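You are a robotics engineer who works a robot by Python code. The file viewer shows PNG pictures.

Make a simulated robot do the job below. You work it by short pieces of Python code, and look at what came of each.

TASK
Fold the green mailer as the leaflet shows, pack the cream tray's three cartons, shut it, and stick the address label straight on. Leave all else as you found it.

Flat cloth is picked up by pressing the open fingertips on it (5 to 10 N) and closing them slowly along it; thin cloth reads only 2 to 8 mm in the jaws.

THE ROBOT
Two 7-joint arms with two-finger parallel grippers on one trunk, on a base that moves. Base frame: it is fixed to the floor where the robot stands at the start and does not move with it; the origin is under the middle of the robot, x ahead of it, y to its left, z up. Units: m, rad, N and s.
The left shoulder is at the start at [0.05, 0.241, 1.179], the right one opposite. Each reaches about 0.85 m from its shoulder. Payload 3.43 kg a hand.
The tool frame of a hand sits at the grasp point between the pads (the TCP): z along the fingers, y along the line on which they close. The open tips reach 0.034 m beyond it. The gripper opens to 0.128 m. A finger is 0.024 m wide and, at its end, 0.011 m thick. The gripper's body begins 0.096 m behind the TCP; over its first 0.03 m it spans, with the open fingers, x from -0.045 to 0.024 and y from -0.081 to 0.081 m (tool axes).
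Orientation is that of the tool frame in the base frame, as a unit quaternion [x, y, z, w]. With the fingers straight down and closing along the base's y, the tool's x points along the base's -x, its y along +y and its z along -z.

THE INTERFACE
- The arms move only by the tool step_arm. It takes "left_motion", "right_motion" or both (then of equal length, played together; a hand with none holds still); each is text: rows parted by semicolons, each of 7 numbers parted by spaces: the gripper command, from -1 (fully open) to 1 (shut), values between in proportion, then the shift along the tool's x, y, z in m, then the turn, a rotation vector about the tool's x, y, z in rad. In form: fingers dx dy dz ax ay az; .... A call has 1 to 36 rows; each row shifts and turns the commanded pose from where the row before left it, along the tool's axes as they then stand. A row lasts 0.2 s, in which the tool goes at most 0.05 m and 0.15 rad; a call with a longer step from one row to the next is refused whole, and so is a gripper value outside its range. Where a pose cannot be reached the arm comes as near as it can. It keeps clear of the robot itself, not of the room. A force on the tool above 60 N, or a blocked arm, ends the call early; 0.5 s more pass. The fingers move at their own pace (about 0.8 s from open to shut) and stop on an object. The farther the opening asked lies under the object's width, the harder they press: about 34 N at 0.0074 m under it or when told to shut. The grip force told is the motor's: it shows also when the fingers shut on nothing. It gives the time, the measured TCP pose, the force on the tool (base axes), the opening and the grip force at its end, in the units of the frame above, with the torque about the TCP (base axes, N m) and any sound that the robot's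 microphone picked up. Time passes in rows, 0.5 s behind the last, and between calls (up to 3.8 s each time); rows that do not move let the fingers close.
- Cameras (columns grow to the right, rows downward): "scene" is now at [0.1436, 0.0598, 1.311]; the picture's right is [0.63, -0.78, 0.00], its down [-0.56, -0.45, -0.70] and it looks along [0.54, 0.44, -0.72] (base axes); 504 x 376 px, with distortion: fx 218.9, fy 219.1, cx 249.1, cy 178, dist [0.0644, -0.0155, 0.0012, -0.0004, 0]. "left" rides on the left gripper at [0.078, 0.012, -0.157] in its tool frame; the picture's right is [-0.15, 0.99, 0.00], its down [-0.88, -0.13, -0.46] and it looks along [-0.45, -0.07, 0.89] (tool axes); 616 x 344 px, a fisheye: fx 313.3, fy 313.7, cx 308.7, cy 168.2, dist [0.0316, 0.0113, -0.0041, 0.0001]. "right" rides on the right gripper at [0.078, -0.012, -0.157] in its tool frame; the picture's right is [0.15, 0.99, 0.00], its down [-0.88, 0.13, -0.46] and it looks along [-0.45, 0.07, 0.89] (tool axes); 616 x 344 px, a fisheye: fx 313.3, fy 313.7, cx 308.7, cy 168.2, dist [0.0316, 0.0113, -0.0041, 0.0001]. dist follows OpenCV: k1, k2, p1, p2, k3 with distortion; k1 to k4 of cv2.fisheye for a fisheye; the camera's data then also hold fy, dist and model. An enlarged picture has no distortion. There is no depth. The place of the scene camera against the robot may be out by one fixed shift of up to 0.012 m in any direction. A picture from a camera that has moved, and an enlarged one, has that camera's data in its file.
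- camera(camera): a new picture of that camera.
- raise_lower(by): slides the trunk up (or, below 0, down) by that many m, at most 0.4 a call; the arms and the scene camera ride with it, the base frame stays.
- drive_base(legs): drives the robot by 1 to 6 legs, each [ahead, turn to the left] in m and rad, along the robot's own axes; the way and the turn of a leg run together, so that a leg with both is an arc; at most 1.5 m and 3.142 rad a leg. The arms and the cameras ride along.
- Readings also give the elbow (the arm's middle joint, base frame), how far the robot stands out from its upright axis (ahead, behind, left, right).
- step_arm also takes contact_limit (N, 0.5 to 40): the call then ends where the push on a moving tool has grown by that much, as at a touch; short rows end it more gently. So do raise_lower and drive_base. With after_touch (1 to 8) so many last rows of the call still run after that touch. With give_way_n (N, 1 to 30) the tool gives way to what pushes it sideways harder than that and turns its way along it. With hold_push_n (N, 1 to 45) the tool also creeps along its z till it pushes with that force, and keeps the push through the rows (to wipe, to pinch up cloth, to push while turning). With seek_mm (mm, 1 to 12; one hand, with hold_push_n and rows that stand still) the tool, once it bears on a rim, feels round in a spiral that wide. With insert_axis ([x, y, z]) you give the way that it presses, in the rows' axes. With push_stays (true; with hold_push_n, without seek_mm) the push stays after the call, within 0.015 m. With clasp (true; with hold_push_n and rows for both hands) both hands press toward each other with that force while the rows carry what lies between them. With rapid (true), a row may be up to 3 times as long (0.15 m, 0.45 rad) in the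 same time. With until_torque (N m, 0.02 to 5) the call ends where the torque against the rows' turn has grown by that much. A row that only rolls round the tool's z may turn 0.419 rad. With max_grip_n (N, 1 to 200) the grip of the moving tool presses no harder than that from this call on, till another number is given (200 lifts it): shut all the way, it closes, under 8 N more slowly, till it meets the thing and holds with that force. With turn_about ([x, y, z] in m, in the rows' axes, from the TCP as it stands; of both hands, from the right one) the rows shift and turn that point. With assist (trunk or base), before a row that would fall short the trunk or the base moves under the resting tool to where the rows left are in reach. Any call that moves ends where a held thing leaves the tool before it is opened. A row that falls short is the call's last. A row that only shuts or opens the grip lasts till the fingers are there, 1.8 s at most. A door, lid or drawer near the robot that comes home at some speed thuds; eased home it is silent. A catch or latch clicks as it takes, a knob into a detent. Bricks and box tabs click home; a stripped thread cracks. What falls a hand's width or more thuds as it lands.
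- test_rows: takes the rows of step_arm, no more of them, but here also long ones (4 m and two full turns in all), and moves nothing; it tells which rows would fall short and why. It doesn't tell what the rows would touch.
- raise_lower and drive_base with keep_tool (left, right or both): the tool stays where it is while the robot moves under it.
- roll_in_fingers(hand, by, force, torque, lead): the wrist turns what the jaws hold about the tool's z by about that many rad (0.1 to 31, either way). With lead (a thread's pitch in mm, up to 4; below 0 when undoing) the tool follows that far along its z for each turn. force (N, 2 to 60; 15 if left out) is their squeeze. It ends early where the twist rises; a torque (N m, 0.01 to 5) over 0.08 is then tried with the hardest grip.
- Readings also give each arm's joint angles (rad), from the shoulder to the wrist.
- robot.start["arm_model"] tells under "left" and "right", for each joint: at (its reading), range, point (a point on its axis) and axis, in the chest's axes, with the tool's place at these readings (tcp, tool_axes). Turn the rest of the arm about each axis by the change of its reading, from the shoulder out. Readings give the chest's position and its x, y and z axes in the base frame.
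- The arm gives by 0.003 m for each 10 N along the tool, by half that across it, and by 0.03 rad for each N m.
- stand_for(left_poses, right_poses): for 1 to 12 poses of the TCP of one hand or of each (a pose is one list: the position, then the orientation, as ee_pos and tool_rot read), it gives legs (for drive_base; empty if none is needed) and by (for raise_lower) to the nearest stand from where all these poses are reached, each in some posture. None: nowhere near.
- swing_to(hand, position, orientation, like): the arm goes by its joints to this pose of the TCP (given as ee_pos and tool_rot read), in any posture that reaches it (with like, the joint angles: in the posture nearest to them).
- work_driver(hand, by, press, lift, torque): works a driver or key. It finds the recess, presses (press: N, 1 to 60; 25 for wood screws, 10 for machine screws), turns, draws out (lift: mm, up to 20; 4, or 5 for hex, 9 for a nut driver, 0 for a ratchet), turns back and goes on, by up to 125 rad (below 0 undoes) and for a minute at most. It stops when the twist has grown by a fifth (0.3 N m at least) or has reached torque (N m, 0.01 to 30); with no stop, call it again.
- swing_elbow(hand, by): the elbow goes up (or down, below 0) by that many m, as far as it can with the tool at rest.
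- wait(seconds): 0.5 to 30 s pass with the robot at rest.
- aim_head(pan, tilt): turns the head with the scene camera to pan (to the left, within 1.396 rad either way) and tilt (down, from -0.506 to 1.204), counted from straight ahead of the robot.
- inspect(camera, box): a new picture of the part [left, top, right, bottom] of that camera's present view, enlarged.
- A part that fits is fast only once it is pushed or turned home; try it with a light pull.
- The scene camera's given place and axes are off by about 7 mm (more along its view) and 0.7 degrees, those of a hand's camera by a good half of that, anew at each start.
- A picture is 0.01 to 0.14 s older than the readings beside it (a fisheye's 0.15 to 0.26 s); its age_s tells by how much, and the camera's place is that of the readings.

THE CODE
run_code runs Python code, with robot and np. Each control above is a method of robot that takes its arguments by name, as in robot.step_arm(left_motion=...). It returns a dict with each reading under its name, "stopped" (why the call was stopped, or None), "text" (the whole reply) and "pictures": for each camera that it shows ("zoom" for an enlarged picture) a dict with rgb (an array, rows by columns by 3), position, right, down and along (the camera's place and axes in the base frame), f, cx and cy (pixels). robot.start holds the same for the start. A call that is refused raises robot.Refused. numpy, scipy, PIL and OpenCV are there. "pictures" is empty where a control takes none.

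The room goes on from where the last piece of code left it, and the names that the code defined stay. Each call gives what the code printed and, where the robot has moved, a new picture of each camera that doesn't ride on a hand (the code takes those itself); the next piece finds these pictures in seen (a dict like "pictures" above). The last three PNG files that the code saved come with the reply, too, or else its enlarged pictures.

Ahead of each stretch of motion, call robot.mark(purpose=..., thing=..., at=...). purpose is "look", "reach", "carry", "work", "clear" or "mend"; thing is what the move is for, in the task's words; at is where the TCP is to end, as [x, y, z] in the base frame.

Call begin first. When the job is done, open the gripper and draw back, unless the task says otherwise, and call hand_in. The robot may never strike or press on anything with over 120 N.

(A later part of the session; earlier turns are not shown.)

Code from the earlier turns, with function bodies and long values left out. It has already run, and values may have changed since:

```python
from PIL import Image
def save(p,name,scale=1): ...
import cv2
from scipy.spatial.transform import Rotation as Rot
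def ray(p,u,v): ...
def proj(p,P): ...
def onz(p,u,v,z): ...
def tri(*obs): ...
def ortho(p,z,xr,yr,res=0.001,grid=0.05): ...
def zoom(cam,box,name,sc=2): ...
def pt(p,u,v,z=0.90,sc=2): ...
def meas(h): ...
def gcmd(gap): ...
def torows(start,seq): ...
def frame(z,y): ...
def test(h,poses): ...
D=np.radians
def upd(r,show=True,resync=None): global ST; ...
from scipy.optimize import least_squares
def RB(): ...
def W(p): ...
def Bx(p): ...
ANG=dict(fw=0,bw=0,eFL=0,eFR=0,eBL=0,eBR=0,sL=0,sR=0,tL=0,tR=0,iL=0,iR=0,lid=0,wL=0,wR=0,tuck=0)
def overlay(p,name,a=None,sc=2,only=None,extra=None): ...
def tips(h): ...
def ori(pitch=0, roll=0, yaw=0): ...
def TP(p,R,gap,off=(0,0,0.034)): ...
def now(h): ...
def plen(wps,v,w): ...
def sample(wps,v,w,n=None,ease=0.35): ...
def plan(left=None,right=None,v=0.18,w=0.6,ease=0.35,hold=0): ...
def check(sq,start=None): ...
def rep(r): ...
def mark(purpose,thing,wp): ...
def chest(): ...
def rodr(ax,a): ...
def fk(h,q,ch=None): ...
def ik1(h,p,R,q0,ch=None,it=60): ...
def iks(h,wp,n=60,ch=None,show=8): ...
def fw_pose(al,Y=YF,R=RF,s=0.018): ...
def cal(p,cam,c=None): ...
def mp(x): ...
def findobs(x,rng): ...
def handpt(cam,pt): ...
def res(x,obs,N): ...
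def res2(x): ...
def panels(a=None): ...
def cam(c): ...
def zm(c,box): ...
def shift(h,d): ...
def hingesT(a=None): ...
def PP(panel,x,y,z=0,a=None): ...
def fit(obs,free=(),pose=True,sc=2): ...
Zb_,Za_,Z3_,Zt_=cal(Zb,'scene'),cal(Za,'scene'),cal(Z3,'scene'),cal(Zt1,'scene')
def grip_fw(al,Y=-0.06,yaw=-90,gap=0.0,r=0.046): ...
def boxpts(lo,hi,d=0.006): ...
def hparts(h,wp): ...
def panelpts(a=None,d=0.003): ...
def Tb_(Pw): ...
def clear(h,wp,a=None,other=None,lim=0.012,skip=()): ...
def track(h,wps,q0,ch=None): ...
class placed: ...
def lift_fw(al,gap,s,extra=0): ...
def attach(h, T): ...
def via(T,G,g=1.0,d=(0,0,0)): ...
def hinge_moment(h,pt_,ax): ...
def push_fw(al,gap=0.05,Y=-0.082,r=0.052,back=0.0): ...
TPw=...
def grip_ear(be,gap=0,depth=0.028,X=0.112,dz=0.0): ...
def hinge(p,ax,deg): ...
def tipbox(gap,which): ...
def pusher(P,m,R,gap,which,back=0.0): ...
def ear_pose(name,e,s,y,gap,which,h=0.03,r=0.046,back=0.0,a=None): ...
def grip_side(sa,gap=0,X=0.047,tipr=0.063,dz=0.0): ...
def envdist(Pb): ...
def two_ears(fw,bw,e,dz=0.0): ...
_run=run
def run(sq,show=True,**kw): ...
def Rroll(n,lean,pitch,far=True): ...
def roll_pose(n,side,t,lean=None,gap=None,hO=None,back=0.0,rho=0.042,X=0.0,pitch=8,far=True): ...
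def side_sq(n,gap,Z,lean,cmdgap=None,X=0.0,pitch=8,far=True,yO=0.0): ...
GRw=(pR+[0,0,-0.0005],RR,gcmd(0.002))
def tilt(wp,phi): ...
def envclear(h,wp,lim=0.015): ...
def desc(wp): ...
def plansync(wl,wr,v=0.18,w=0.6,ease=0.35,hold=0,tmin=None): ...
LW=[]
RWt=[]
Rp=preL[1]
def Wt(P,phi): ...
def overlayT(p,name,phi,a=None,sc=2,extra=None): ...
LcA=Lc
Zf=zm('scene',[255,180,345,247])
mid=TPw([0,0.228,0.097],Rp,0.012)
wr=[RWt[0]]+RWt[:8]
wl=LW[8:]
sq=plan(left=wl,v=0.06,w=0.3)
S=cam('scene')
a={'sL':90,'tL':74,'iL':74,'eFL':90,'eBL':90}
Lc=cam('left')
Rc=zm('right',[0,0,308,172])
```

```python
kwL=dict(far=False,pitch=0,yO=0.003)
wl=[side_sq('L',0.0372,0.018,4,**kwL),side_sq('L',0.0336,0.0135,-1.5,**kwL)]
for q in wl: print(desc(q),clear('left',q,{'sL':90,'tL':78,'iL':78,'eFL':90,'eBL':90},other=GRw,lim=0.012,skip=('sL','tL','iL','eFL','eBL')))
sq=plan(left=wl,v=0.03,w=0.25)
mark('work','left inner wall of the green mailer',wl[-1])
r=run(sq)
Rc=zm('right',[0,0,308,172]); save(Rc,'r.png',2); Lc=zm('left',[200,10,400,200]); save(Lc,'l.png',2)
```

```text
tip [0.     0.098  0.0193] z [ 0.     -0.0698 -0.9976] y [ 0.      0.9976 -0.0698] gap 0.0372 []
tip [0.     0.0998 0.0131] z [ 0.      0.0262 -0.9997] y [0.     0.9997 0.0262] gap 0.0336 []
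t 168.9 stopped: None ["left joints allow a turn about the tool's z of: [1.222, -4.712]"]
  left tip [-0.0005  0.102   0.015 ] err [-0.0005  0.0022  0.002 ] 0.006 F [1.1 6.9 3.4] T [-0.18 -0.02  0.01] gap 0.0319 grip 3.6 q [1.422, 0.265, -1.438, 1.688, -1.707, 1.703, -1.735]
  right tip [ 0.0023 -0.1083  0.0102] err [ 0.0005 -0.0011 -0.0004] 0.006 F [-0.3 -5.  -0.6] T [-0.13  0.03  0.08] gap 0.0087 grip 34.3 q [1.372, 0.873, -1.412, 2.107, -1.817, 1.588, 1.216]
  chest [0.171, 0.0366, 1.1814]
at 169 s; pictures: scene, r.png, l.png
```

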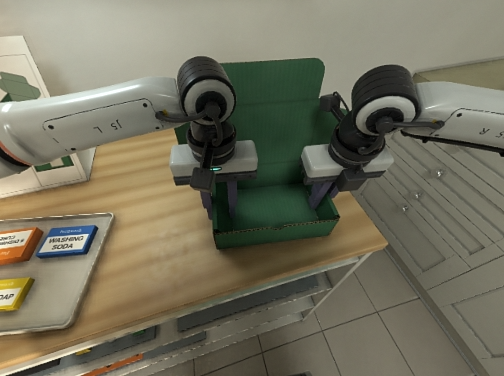

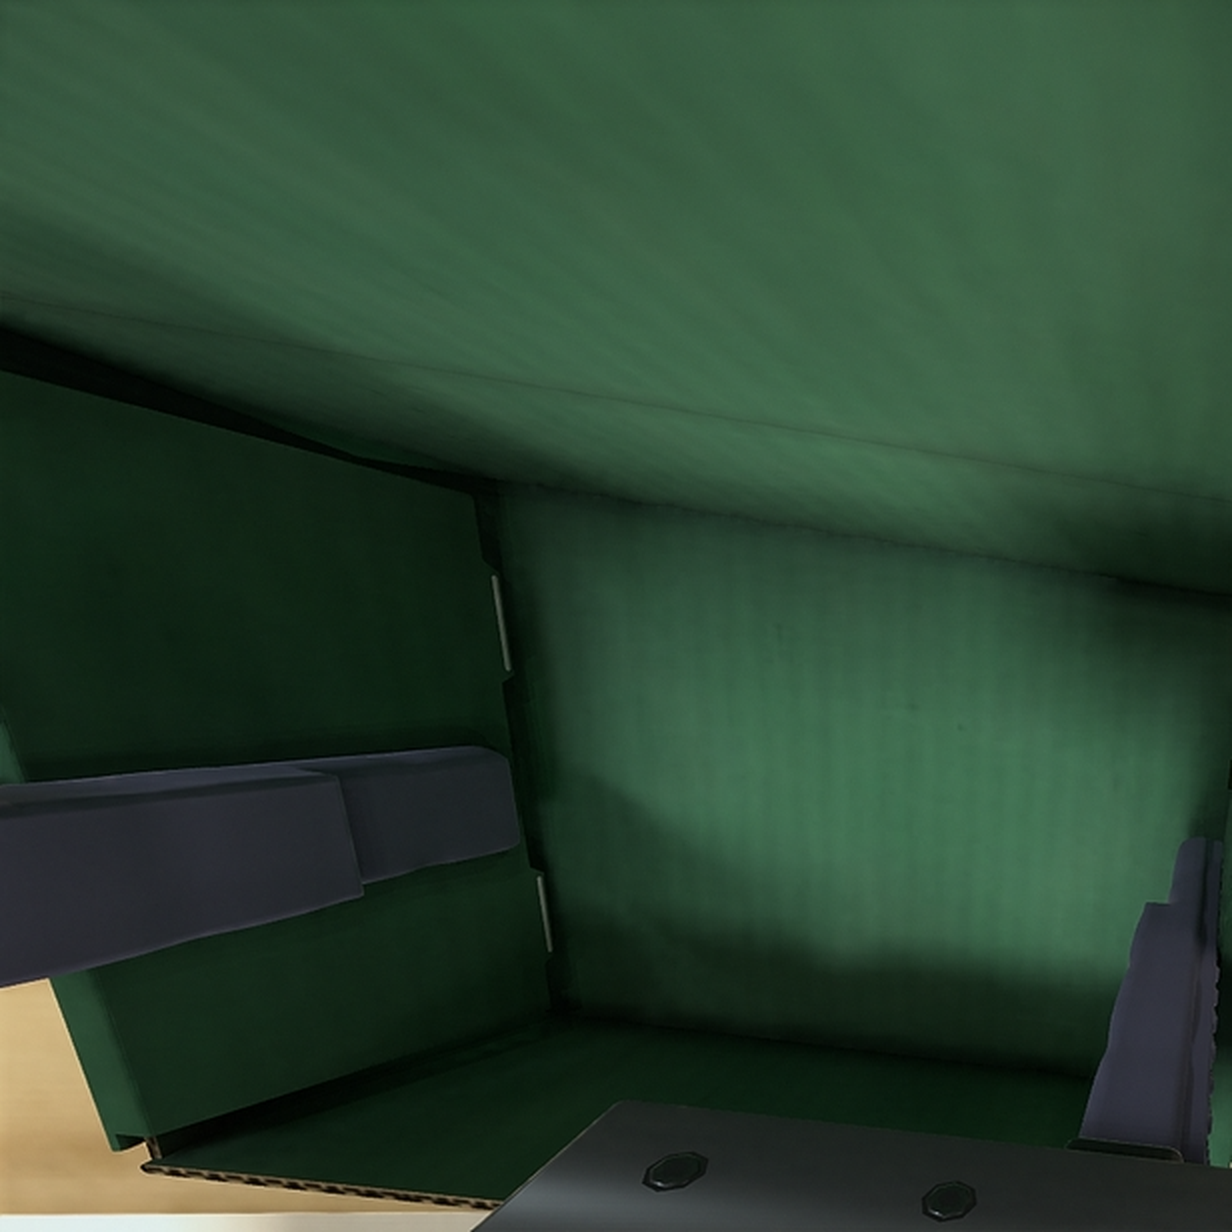

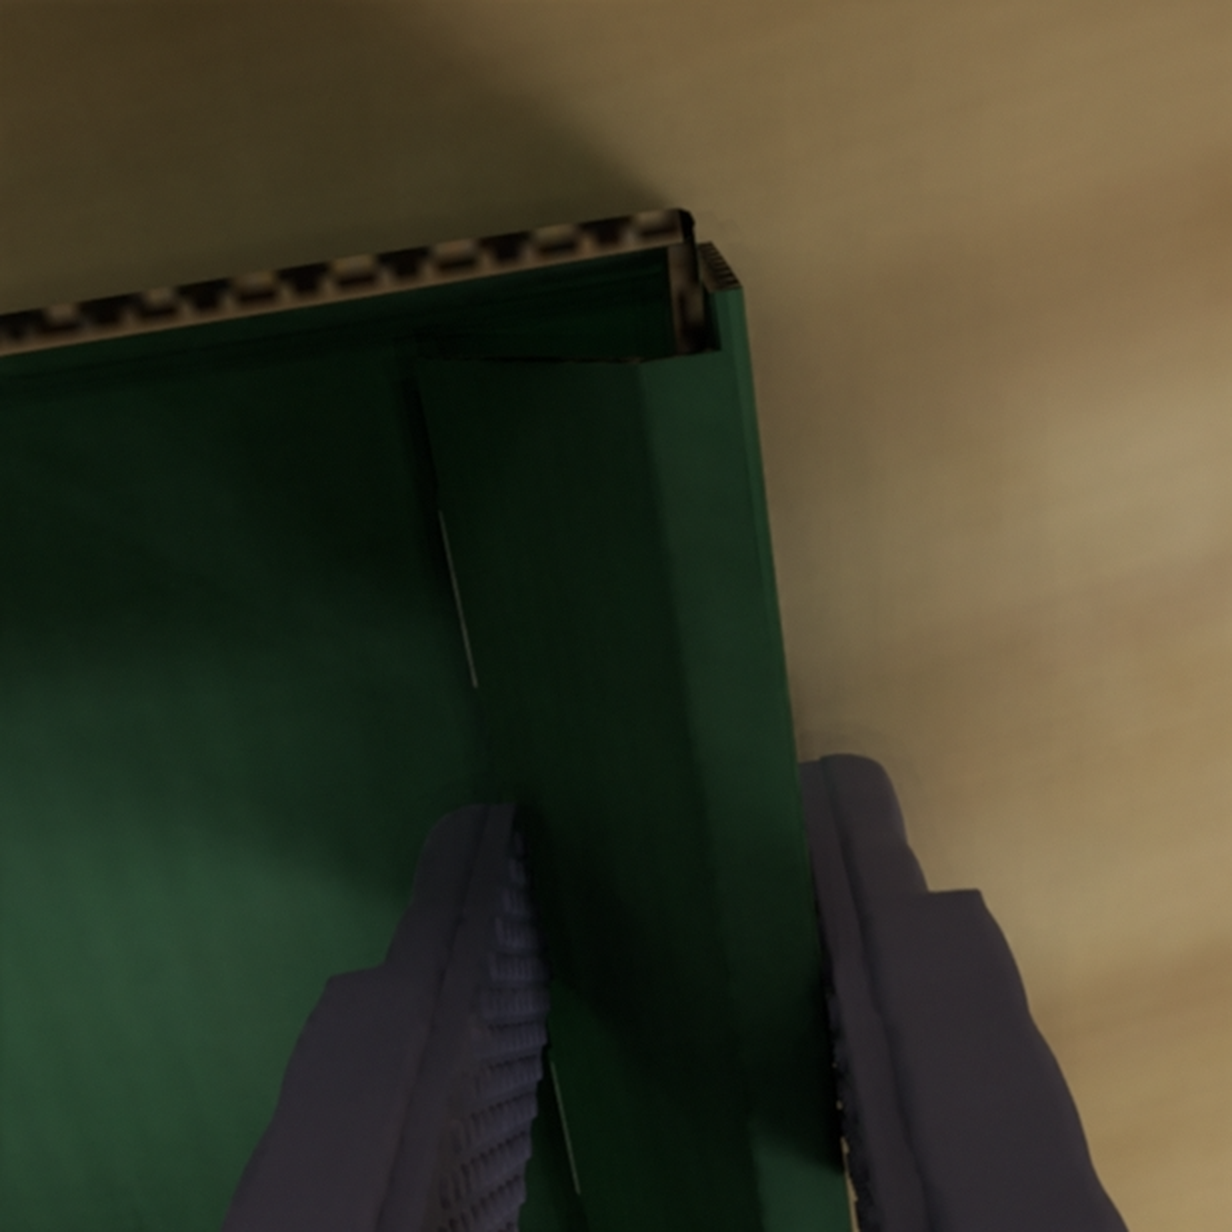

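```python
kwL=dict(far=False,pitch=0,yO=0.0037)
gs=[0.0300,0.0266,0.0232,0.0198,0.0164,0.0130,0.0096,0.006]; ln=np.linspace(-1.3,0.5,len(gs))
seq=[side_sq('L',max(g,0.0092),0.0145,l,cmdgap=g,**kwL) for g,l in zip(gs,ln)]
seq+= [seq[-1]]*2
mark('work','left inner wall of the green mailer',seq[-1])
r=_run({'left':seq})
Rc=zm('right',[0,0,308,172]); save(Rc,'r.png',2); Lc=zm('left',[200,10,400,200]); save(Lc,'l.png',2)
```

```text
t 171.0 stopped: None ["left joints allow a turn about the tool's z of: [1.222, -4.712]"]
  left tip [-0.0002  0.1148  0.0168] err [-0.0002  0.002   0.0023] 0.005 F [-0.3  0.8  3.7] T [ 0.21 -0.    0.02] gap 0.0088 grip 17.9 q [1.412, 0.325, -1.424, 1.735, -1.702, 1.686, -1.747]
  right tip [ 0.002  -0.1072  0.0096] err [ 0.0001 -0.0003 -0.001 ] 0.002 F [ 0.6 -2.   0.4] T [-0.12  0.04 -0.01] gap 0.0087 grip 34.4 q [1.372, 0.869, -1.412, 2.107, -1.815, 1.587, 1.216]
  chest [0.1711, 0.0363, 1.1813]
at 171 s; pictures: scene, r.png, l.png
```

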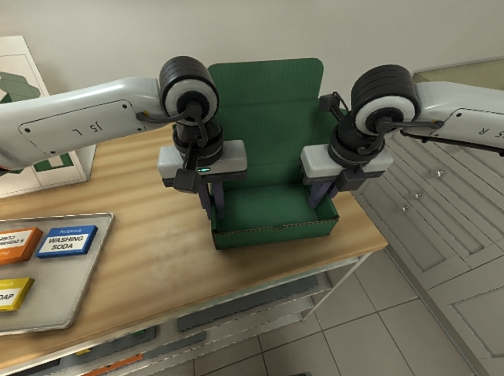

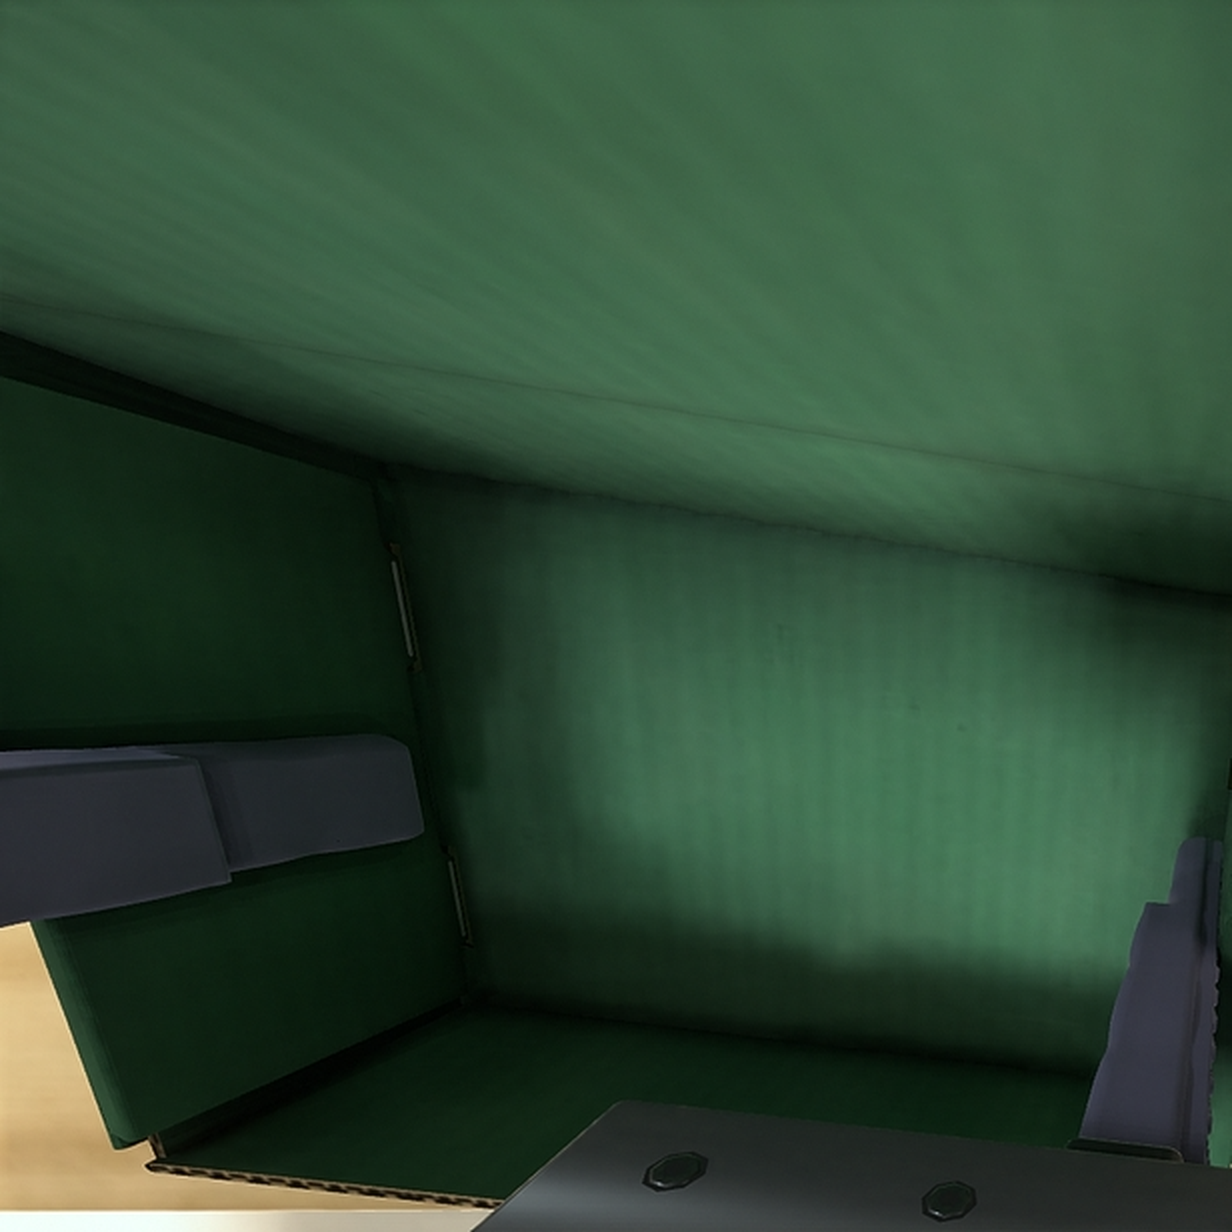

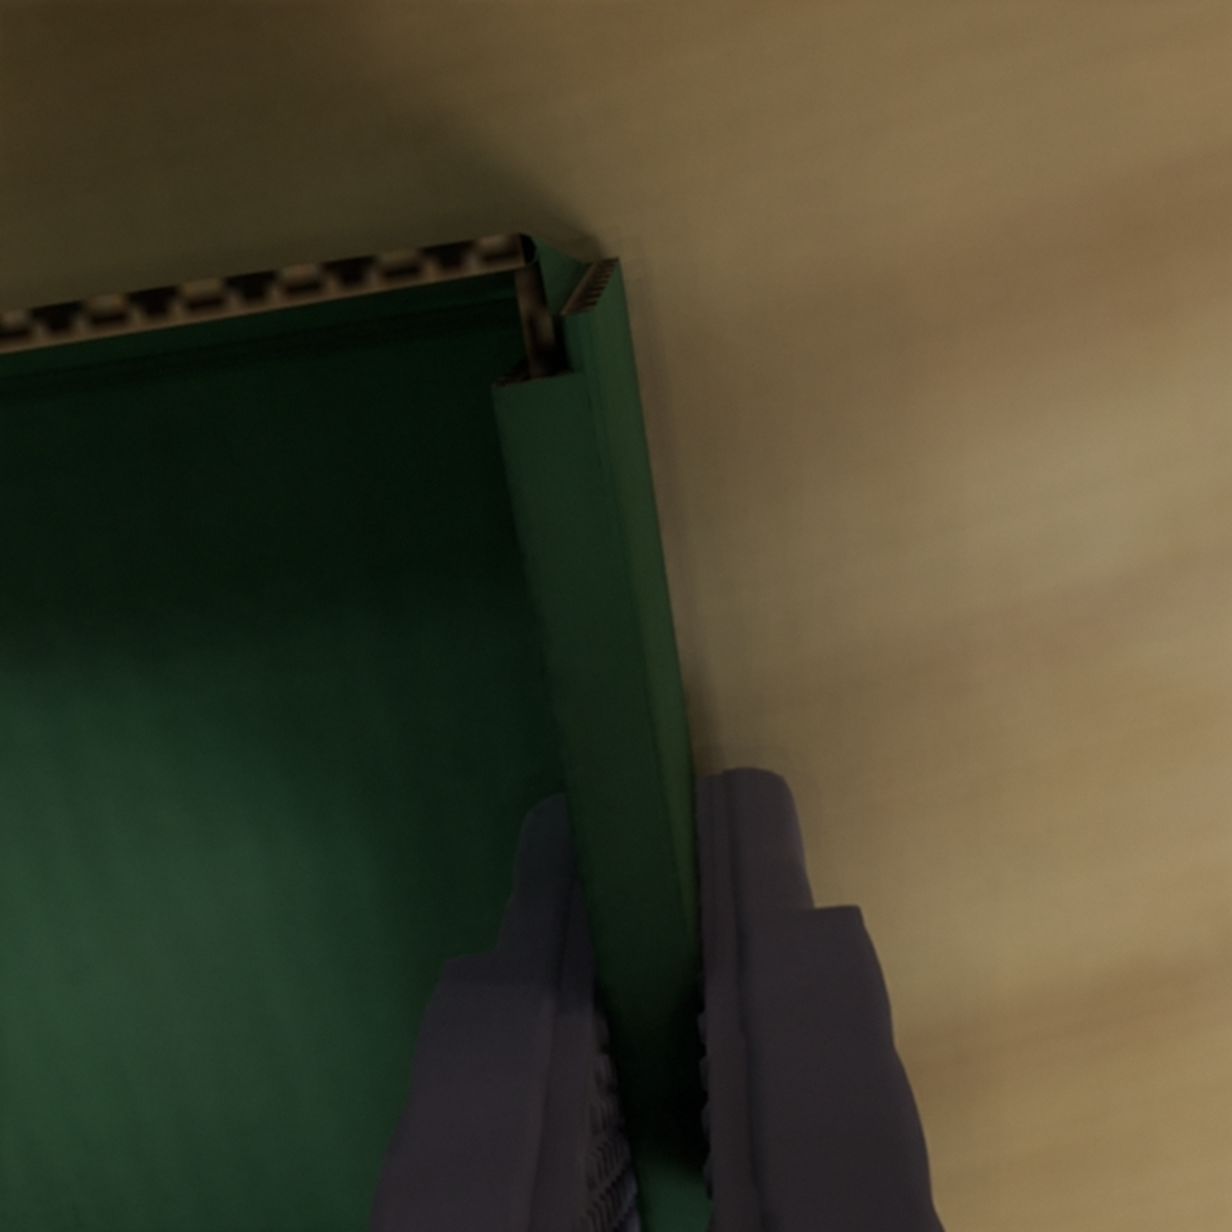

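```python
seq=[shift('left',[0,0.0003*k/5,-0.0017*k]) for k in range(1,6)]; seq+=[seq[-1]]*2
mark('work','left inner wall tabs of the green mailer',seq[-1])
r=_run({'left':seq})
Rc=zm('right',[0,0,308,172]); save(Rc,'r.png',2); Lc=zm('left',[200,10,400,200]); save(Lc,'l.png',2)
```

```text
t 172.5 stopped: None ["left joints allow a turn about the tool's z of: [1.222, -4.712]"]
  left tip [-0.0016  0.1135  0.0169] err [-0.0016  0.0004  0.0109] 0.003 F [-0.2  3.3 17.6] T [0.19 0.15 0.02] gap 0.0092 grip 18.8 q [1.41, 0.326, -1.424, 1.735, -1.703, 1.682, -1.751]
  right tip [ 0.0019 -0.1072  0.0096] err [ 0.     -0.0002 -0.001 ] 0.002 F [ 1.1 -3.4  0.6] T [-0.17  0.07  0.01] gap 0.0087 grip 34.2 q [1.372, 0.869, -1.412, 2.105, -1.817, 1.587, 1.215]
  chest [0.1711, 0.0377, 1.1808]
at 173 s; pictures: scene, r.png, l.png
```

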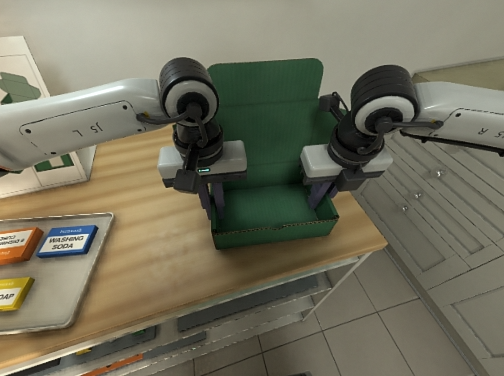

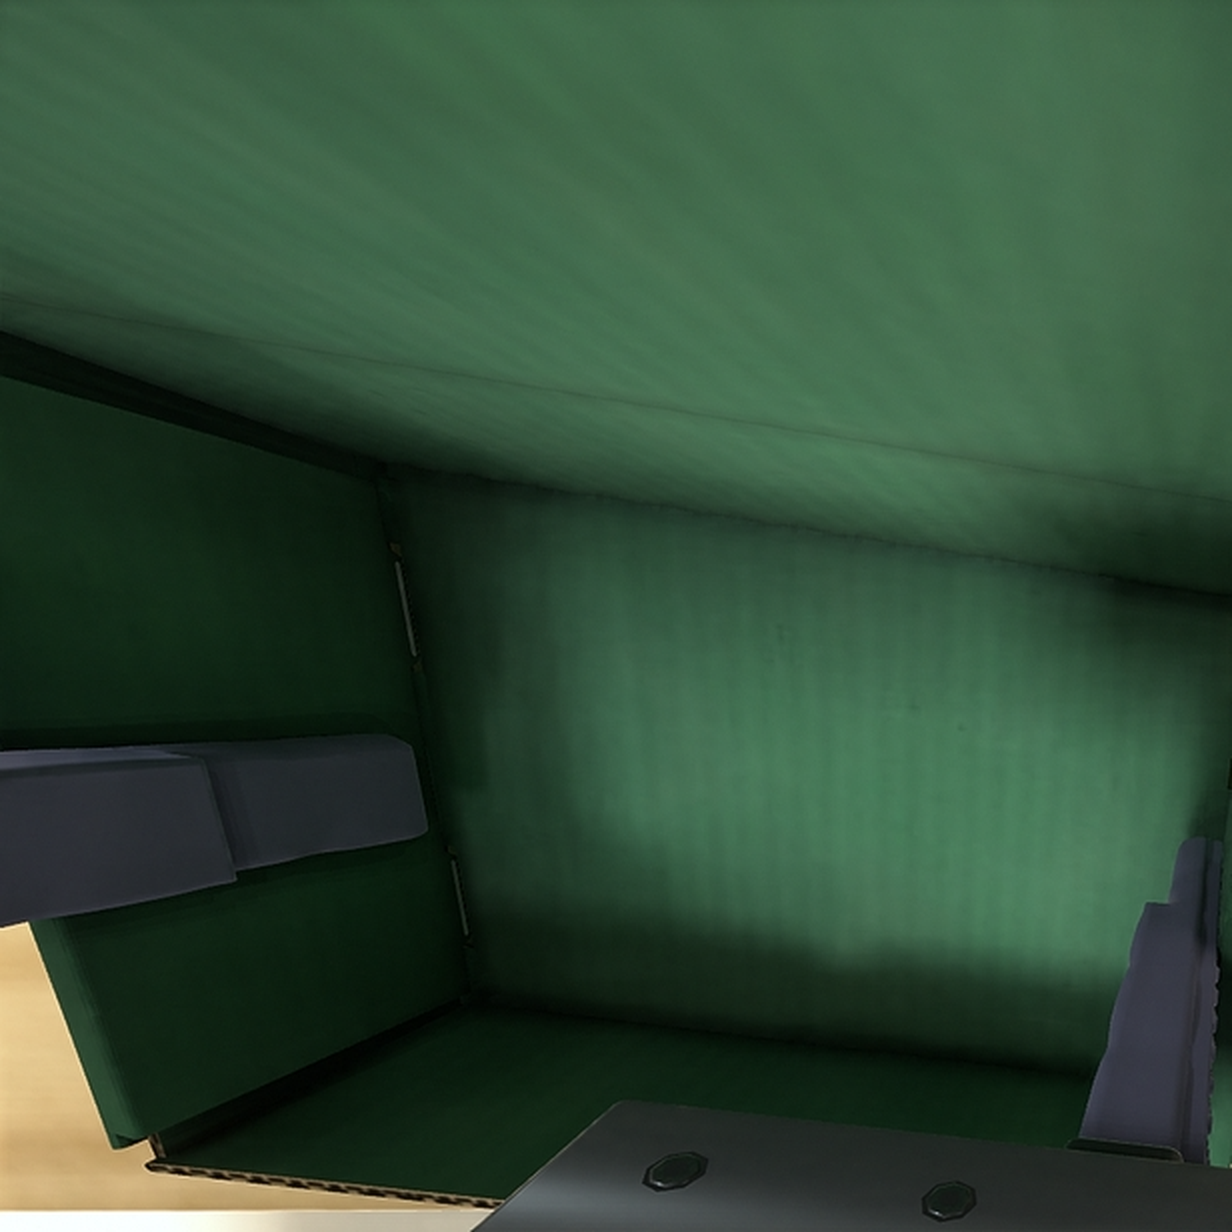

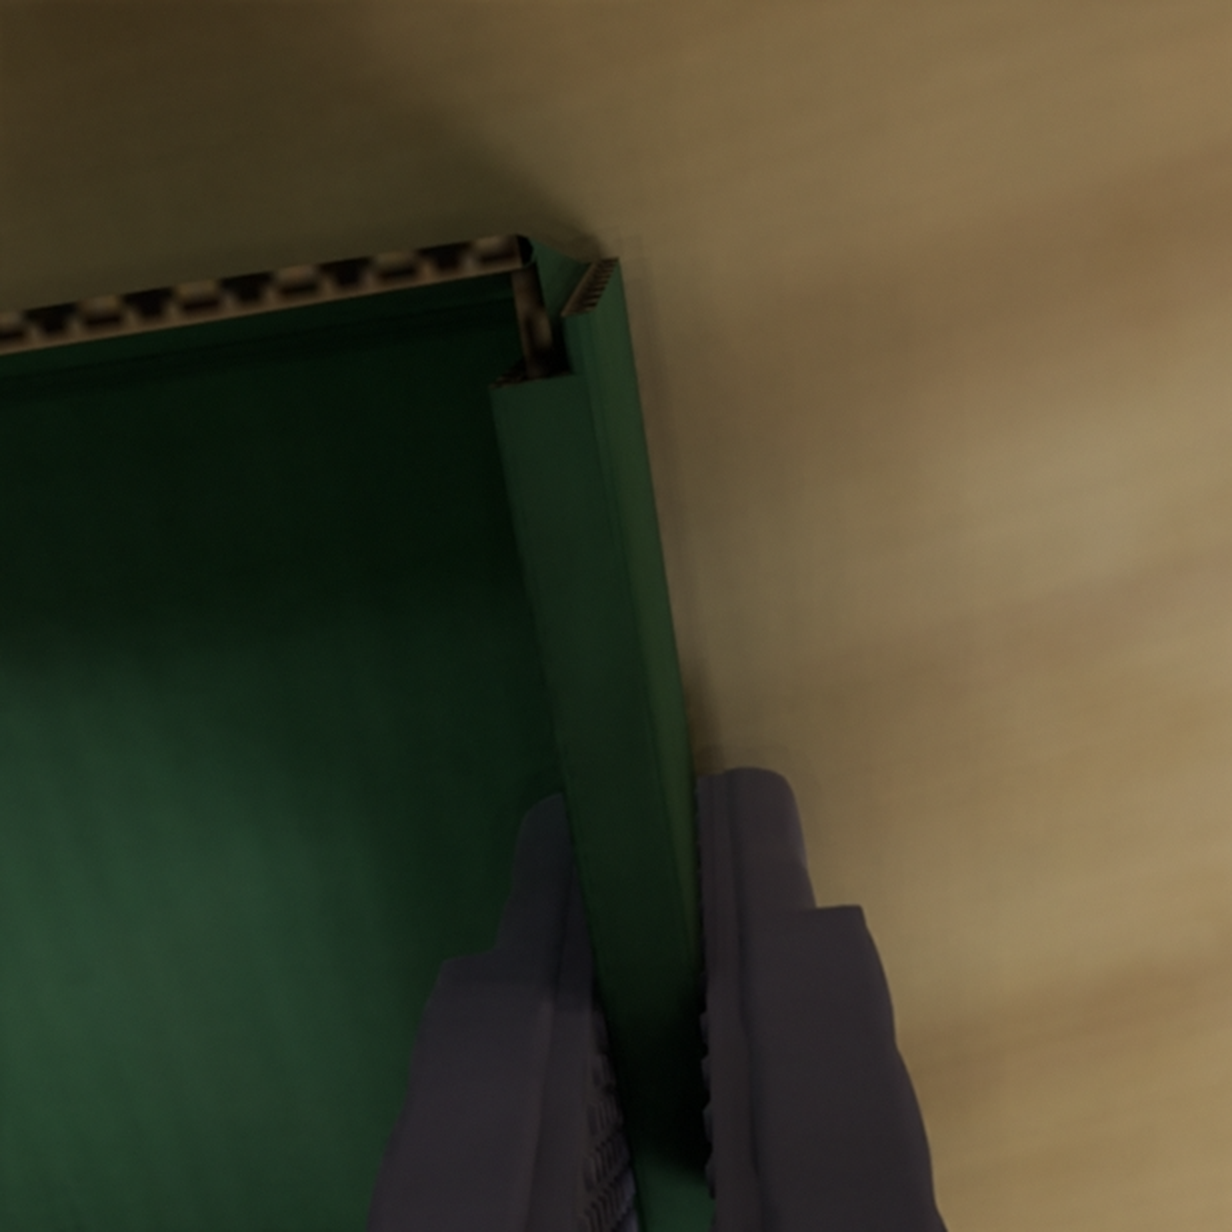

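```python
print(r['text'])
def box_at(c,P,half):
    p=robot.camera(camera=c)['pictures'][c]; p=cal(p,c); u,v=proj(p,P)[0]; Hh,Ww=p['rgb'].shape[:2]
    u=np.clip(u,half,Ww-half); v=np.clip(v,half,Hh-half); return [u-half,v-half,u+half,v+half]
Z1=zm('right',box_at('right',W([0.036,0.107,0]),30)); save(Z1,'a.png',1.5)
Z2=zm('left',box_at('left',W([-0.036,-0.105,0]),30)); save(Z2,'b.png',1.5)
Z3=zm('right',box_at('right',W([-0.06,0.112,0.072]),30)); save(Z3,'c.png',1.5)
```

```text
time_s: 172.5
left_ee_pos: [0.5629, 0.1887, 0.9337]
left_tool_rot: [-0.149, 0.989, -0.003, 0.001]
left_force: [-1.2, 3.1, 17.6]
left_mean force: [-1.5, 2.49, 17.89]
left_wrist_torque: [0.14, 0.2, 0.02]
left_finger_gap: 0.0092
left_grasp_force: 18.8
left_joint angles: [1.41, 0.326, -1.424, 1.735, -1.703, 1.682, -1.751]
left_elbow: [0.4095, 0.4461, 1.1328]
right_ee_pos: [0.6268, -0.023, 0.926]
right_tool_rot: [0.986, 0.148, 0.074, -0.014]
right_force: [2.1, -2.9, 0.6]
right_mean force: [2.28, -2.33, 1.57]
right_wrist_torque: [-0.18, 0.02, 0.01]
right_finger_gap: 0.0087
right_grasp_force: 34.2
right_joint angles: [1.372, 0.869, -1.412, 2.105, -1.817, 1.587, 1.215]
right_elbow: [0.5587, -0.3292, 1.1388]
left joints allow a turn about the tool's z of: [1.222, -4.712]
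trunk travel left (down, up): [-0.352, 0.049]
robot x, y, heading: [0.1737, 0.0384, 0.295]
stands out: [0.49, 0.28, 0.378, 0.528]
chest position: [0.1711, 0.0377, 1.1808]
chest axes: [[0.9564, 0.2922, 0.0012], [-0.2922, 0.9564, 0.0001], [-0.0011, -0.0004, 1.0]]
head pan, tilt: [-0.122, 0.848]
at 173 s; pictures: a.png, b.png, c.png
```

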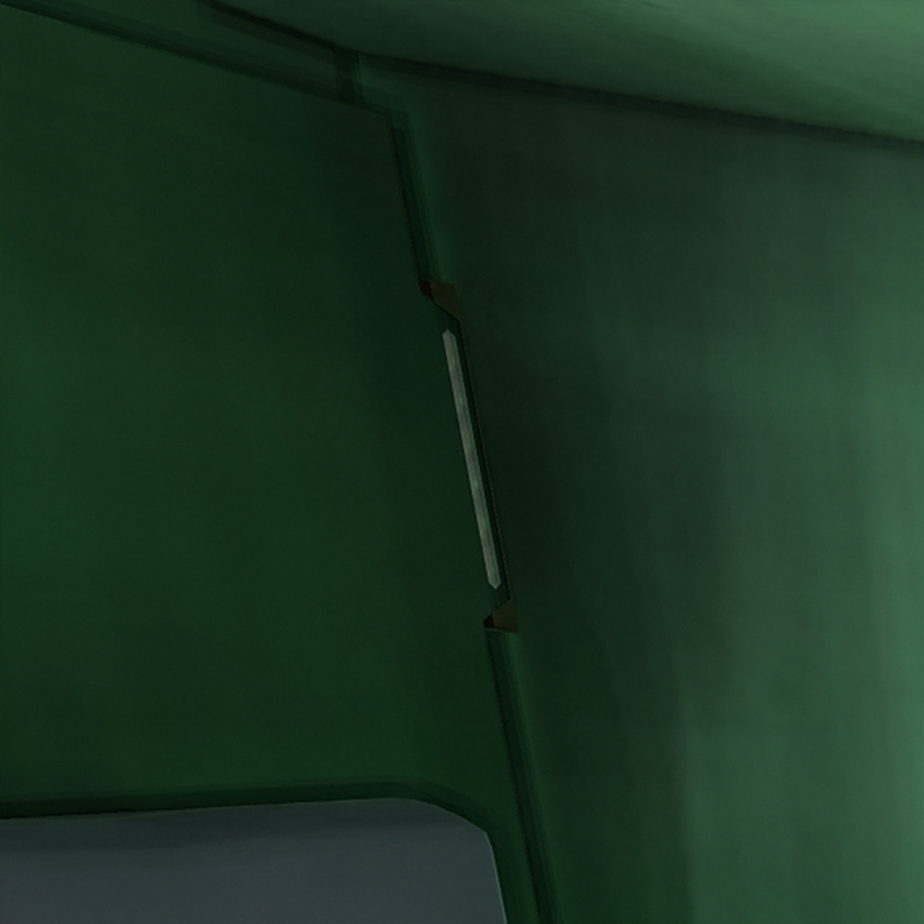

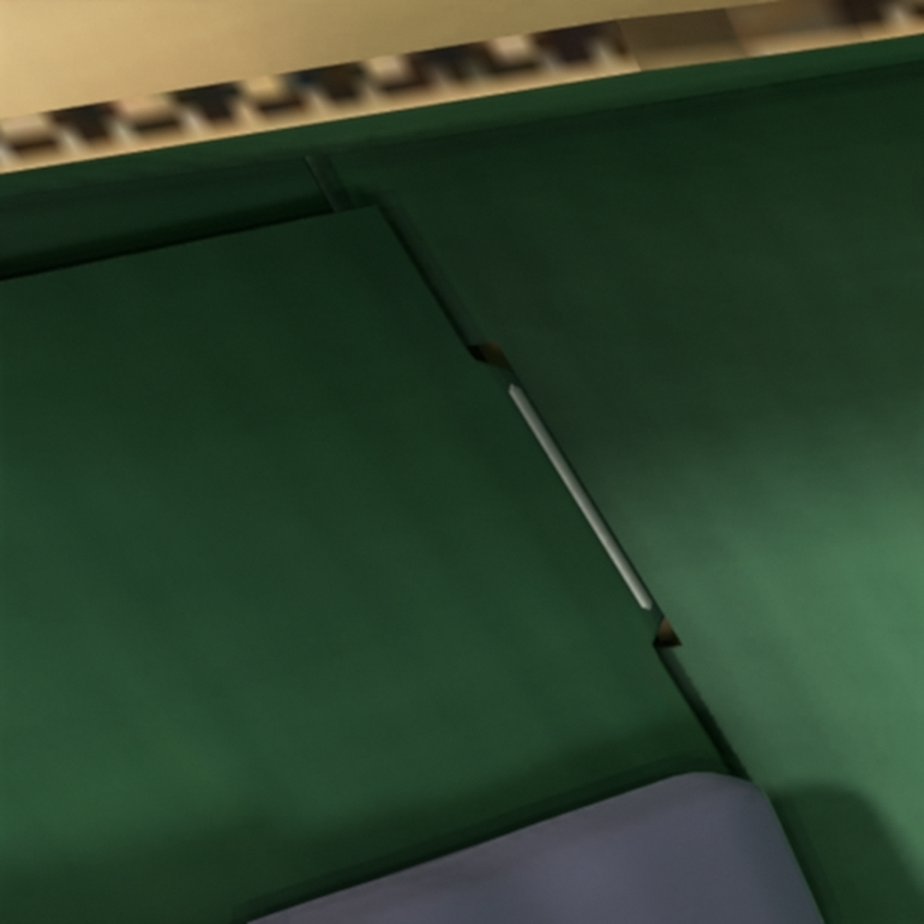

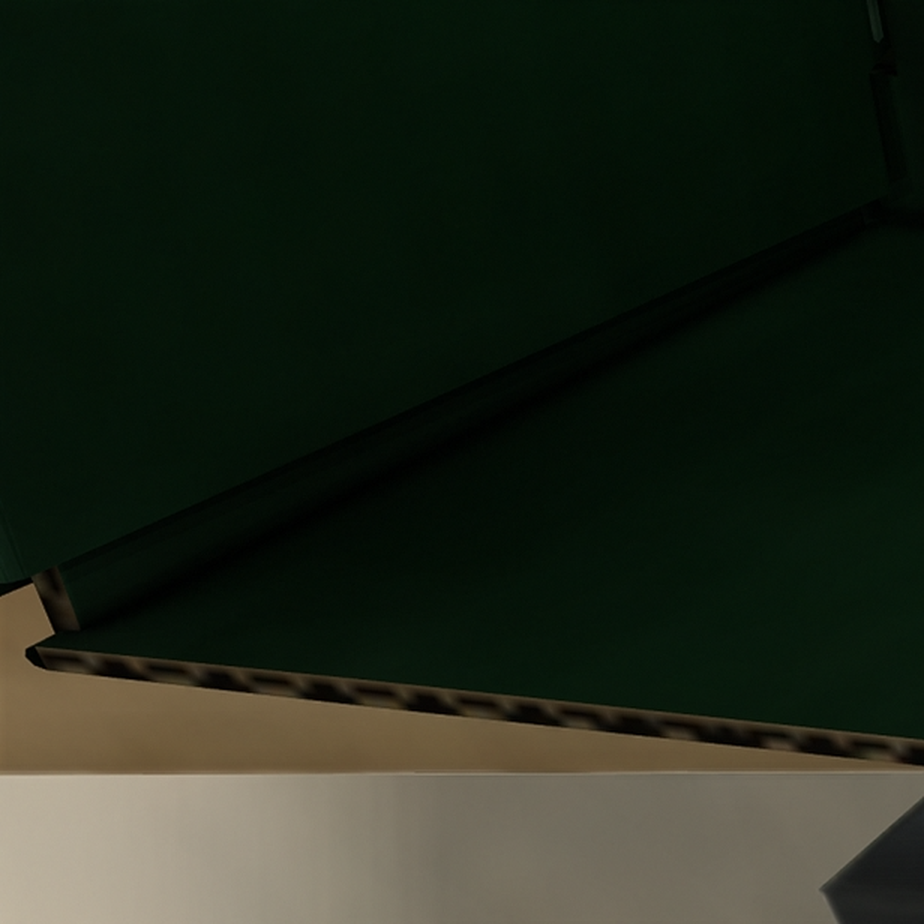

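```python
seq=[shift('left',[0,0,-0.0017*k]) for k in range(1,4)]; seq+=[seq[-1]]*2
mark('work','left inner wall tabs of the green mailer',seq[-1])
r=_run({'left':seq})
Z1=zm('right',box_at('right',W([0.036,0.107,0]),30)); save(Z1,'a.png',1.5)
```

```text
t 173.7 stopped: None ["left joints allow a turn about the tool's z of: [1.222, -4.887]", 'heard: click, click']
  left tip [-0.0006  0.1151  0.0129] err [-0.0008  0.0021  0.012 ] 0.006 F [-1.   4.  21.6] T [ 0.18 -0.    0.  ] gap 0.0092 grip 19.1 q [1.407, 0.326, -1.429, 1.737, -1.712, 1.677, -1.749]
  right tip [ 0.0017 -0.1073  0.0096] err [-0.0002 -0.0003 -0.001 ] 0.003 F [ 1.2 -3.3  1. ] T [-0.16  0.02 -0.04] gap 0.0087 grip 33.9 q [1.372, 0.869, -1.412, 2.105, -1.817, 1.587, 1.216]
  chest [0.1709, 0.0377, 1.1808]
at 174 s; pictures: scene, a.png
```

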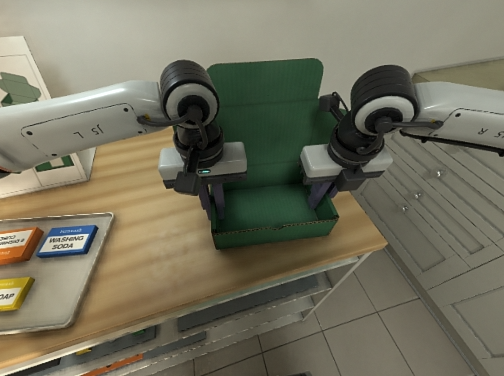

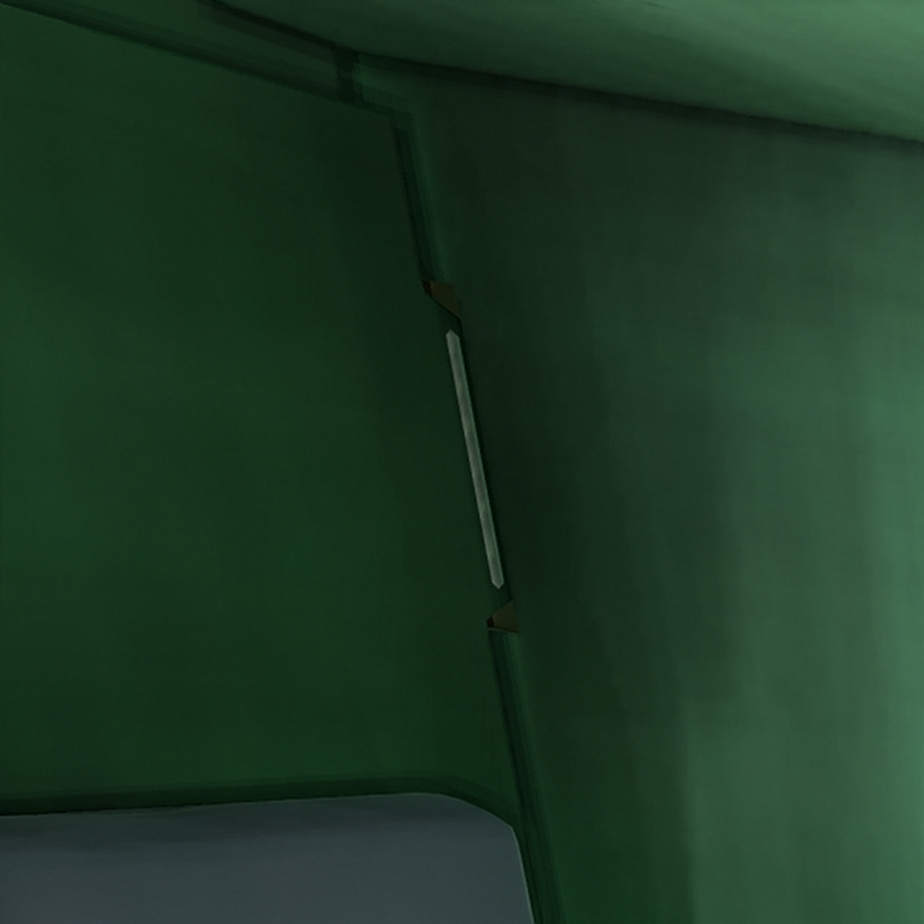

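```python
ANG.update({'sL':90,'tL':90,'iL':90,'eFL':90,'eBL':90})
Zc=zm('scene',[0,205,150,317]); save(Zc,'a.png',2); save(Zt_,'b.png',2)
print(Zc['position'],Zt_['position'],Zt_['rgb'].shape,Zc['rgb'].shape)
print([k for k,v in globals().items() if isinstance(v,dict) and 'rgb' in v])
```

```text
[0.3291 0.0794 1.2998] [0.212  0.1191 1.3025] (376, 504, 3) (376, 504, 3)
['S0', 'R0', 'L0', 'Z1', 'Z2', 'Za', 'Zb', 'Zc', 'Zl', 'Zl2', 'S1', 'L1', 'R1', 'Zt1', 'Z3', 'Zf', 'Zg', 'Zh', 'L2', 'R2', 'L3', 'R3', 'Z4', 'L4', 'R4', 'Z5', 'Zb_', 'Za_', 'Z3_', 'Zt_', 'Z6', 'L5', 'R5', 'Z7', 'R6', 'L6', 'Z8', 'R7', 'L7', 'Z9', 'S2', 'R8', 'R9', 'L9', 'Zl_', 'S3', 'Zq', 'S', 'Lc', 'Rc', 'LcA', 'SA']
at 174 s; pictures: a.png, b.png
```

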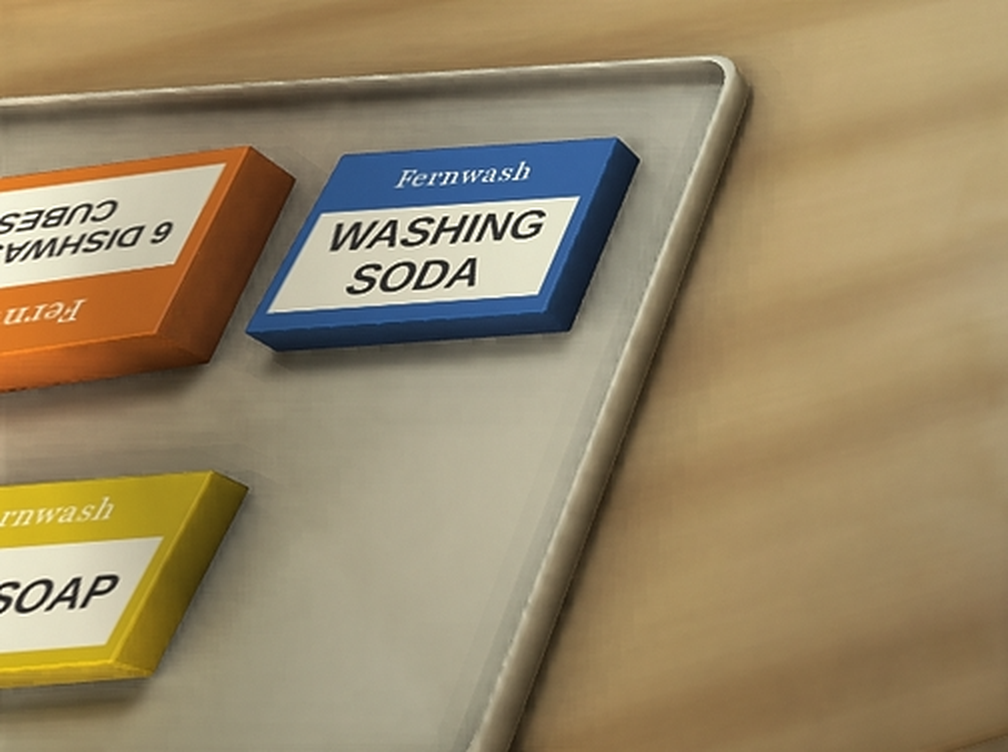

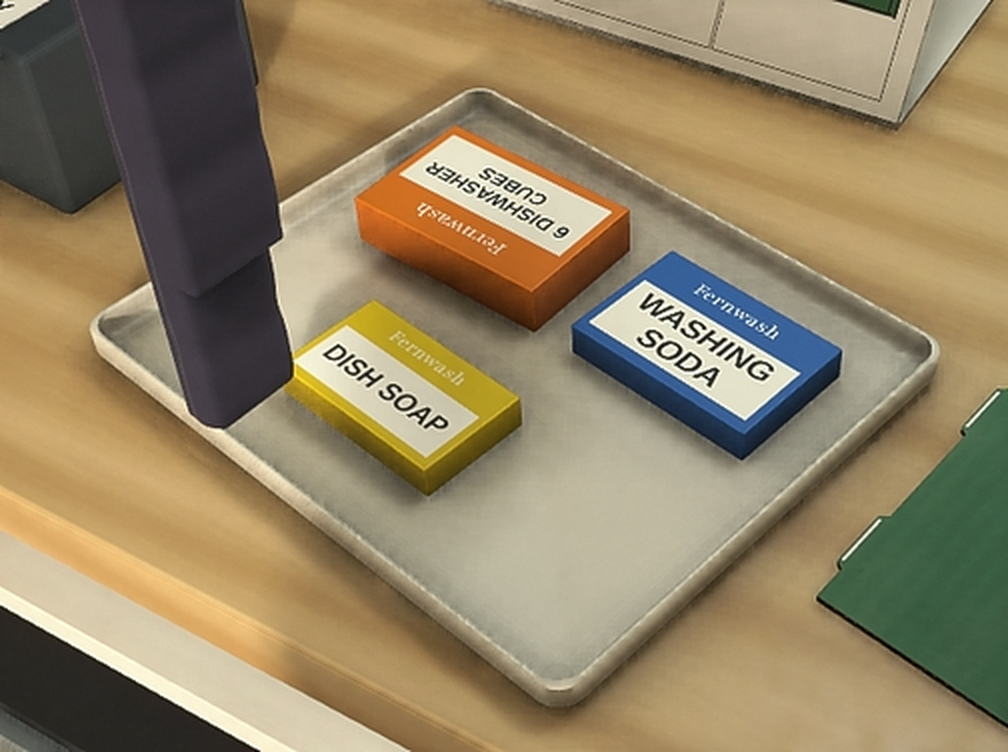

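```python
def cpt(x,k):
    # k: (far/near +1/-1, left/right +1/-1, top 1/bottom 0); x=(cx,cy,th,L,Wd,H,z0), world
    e2=np.array([np.cos(x[2]),np.sin(x[2]),0]); e1=np.array([-np.sin(x[2]),np.cos(x[2]),0])
    return np.array([x[0],x[1],x[6]+k[2]*x[5]])+e2*k[0]*x[4]/2+e1*k[1]*x[3]/2
FL,FR,NR,NL=(1,1),(1,-1),(-1,-1),(-1,1)
OB={'blue':[(Zt_,FL+(1,),(671,251)),(Zt_,FR+(1,),(843,349)),(Zt_,NR+(1,),(744,433)),(Zt_,NL+(1,),(572,324)),(Zt_,NR+(0,),(741,459)),(Zt_,FR+(0,),(839,376)),(Zt_,NL+(0,),(573,351)),
 (Zc,FL+(1,),(342,155)),(Zc,FR+(1,),(617,137)),(Zc,NR+(1,),(545,313)),(Zc,NL+(1,),(246,331)),(Zc,FR+(0,),(640,160)),(Zc,NR+(0,),(570,331)),(Zc,NL+(0,),(276,351)),(LcA,FR+(1,),(1012,302)),(LcA,NR+(1,),(1036,157))],
'orange':[(Zt_,FL+(1,),(456,126)),(Zt_,FR+(1,),(630,209)),(Zt_,NR+(1,),(533,292)),(Zt_,NL+(1,),(355,199)),(Zt_,NR+(0,),(534,331)),(Zt_,FR+(0,),(629,249)),(Zt_,NL+(0,),(361,237)),
 (Zc,FR+(1,),(249,146)),(Zc,NR+(1,),(162,334)),(Zc,FR+(0,),(296,179)),(Zc,NR+(0,),(209,362))],
'yellow':[(Zt_,FL+(1,),(373,299)),(Zt_,FR+(1,),(521,398)),(Zt_,NR+(1,),(425,470)),(Zt_,NR+(0,),(428,496)),(Zt_,FR+(0,),(522,424)),(Zt_,NL+(0,),(286,391)),
 (Zc,FR+(1,),(212,470)),(Zc,NR+(1,),(113,664)),(Zc,FR+(0,),(249,488)),(Zc,NR+(0,),(151,676))]}
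def fitc(obs,x0,z0=None):
    def f(x):
        r=[]
        for p,k,uv in obs:
            o,d=ray(p,(uv[0]+.5)/2-.5,(uv[1]+.5)/2-.5); r+=list(np.cross(cpt(x,k)-o,d)*1000)
        if z0 is not None: r.append((x[6]-z0)*1e4)
        return np.array(r)
    s=least_squares(f,x0,x_scale=[.01,.01,.1,.01,.01,.01,.01]); r=f(s.x)[:3*len(obs)].reshape(-1,3)
    return s.x,np.linalg.norm(r,axis=1)
CT={}
for n,o in OB.items():
    for z0 in (None,0.8835):
        x,r_=fitc(o,[.44,.5,.25,.08,.05,.02,.883],z0); print(n,x,'th %.1f'%np.degrees(x[2]),'box',Bx([x[0],x[1],x[6]]),np.round(r_,1))
    CT[n]=x
```

```text
blue [0.4718 0.4564 0.2372 0.08   0.0539 0.0136 0.8813] th 13.6 box [-0.0095  0.3964 -0.0015] [0.1 0.4 0.4 0.2 1.  0.3 0.3 0.3 0.2 1.5 0.7 0.4 1.  0.7 1.  3.8]
blue [0.4712 0.4554 0.2391 0.0795 0.0538 0.0125 0.8835] th 13.7 box [-0.0104  0.3956  0.0007] [0.2 0.4 0.5 0.5 1.  0.5 0.5 0.4 0.3 1.3 0.4 1.2 1.3 0.7 0.4 4.4]
orange [0.4432 0.5554 0.3184 0.088  0.0575 0.0194 0.8827] th 18.2 box [-0.0076  0.4994 -0.0001] [0.3 0.7 0.3 0.  0.5 0.6 0.4 0.4 1.3 0.6 0.5]
orange [0.4428 0.5545 0.3192 0.0879 0.0574 0.0193 0.8835] th 18.3 box [-0.0082  0.4987  0.0007] [0.3 0.7 0.2 0.  0.6 0.6 0.3 0.3 1.3 0.6 0.5]
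yellow [0.3707 0.4981 0.2368 0.0746 0.0444 0.0132 0.8831] th 13.6 box [-0.0938  0.4661  0.0003] [0.5 0.2 0.3 0.5 0.3 0.6 0.2 0.8 0.3 0.2]
yellow [0.3705 0.4977 0.2373 0.0746 0.0444 0.0132 0.8835] th 13.6 box [-0.094   0.4658  0.0007] [0.5 0.1 0.3 0.5 0.3 0.5 0.2 0.8 0.3 0.1]
at 174 s; pictures: none, as the robot has not moved
```

```python
for n,o in OB.items():
    CT[n]=fitc(o[:14],[.44,.5,.25,.08,.05,.02,.883],0.8825)[0]; x=CT[n]; print(n,x,Bx([x[0],x[1],x[6]]))
# box frame: recentre between the two gripped walls
pL=Bx(meas('left')[0]); pR=Bx(meas('right')[0]); print(pL,pR)
S=cam('scene'); overlay(S,'s.png')
Rc=cam('right'); overlay(Rc,'r.png'); Lc=cam('left'); overlay(Lc,'l.png')
```

```text
blue [0.4711 0.4555 0.2332 0.0798 0.0544 0.0132 0.8825] [-0.0104  0.3958 -0.0003]
orange [0.4432 0.5555 0.3183 0.088  0.0575 0.0194 0.8825] [-0.0074  0.4996 -0.0003]
yellow [0.3708 0.4986 0.2361 0.0747 0.0445 0.0133 0.8825] [-0.0934  0.4666 -0.0003]
[-0.0008  0.1154  0.0469] [-0.0034 -0.1074  0.0432]
at 174 s; pictures: s.png, r.png, l.png
```

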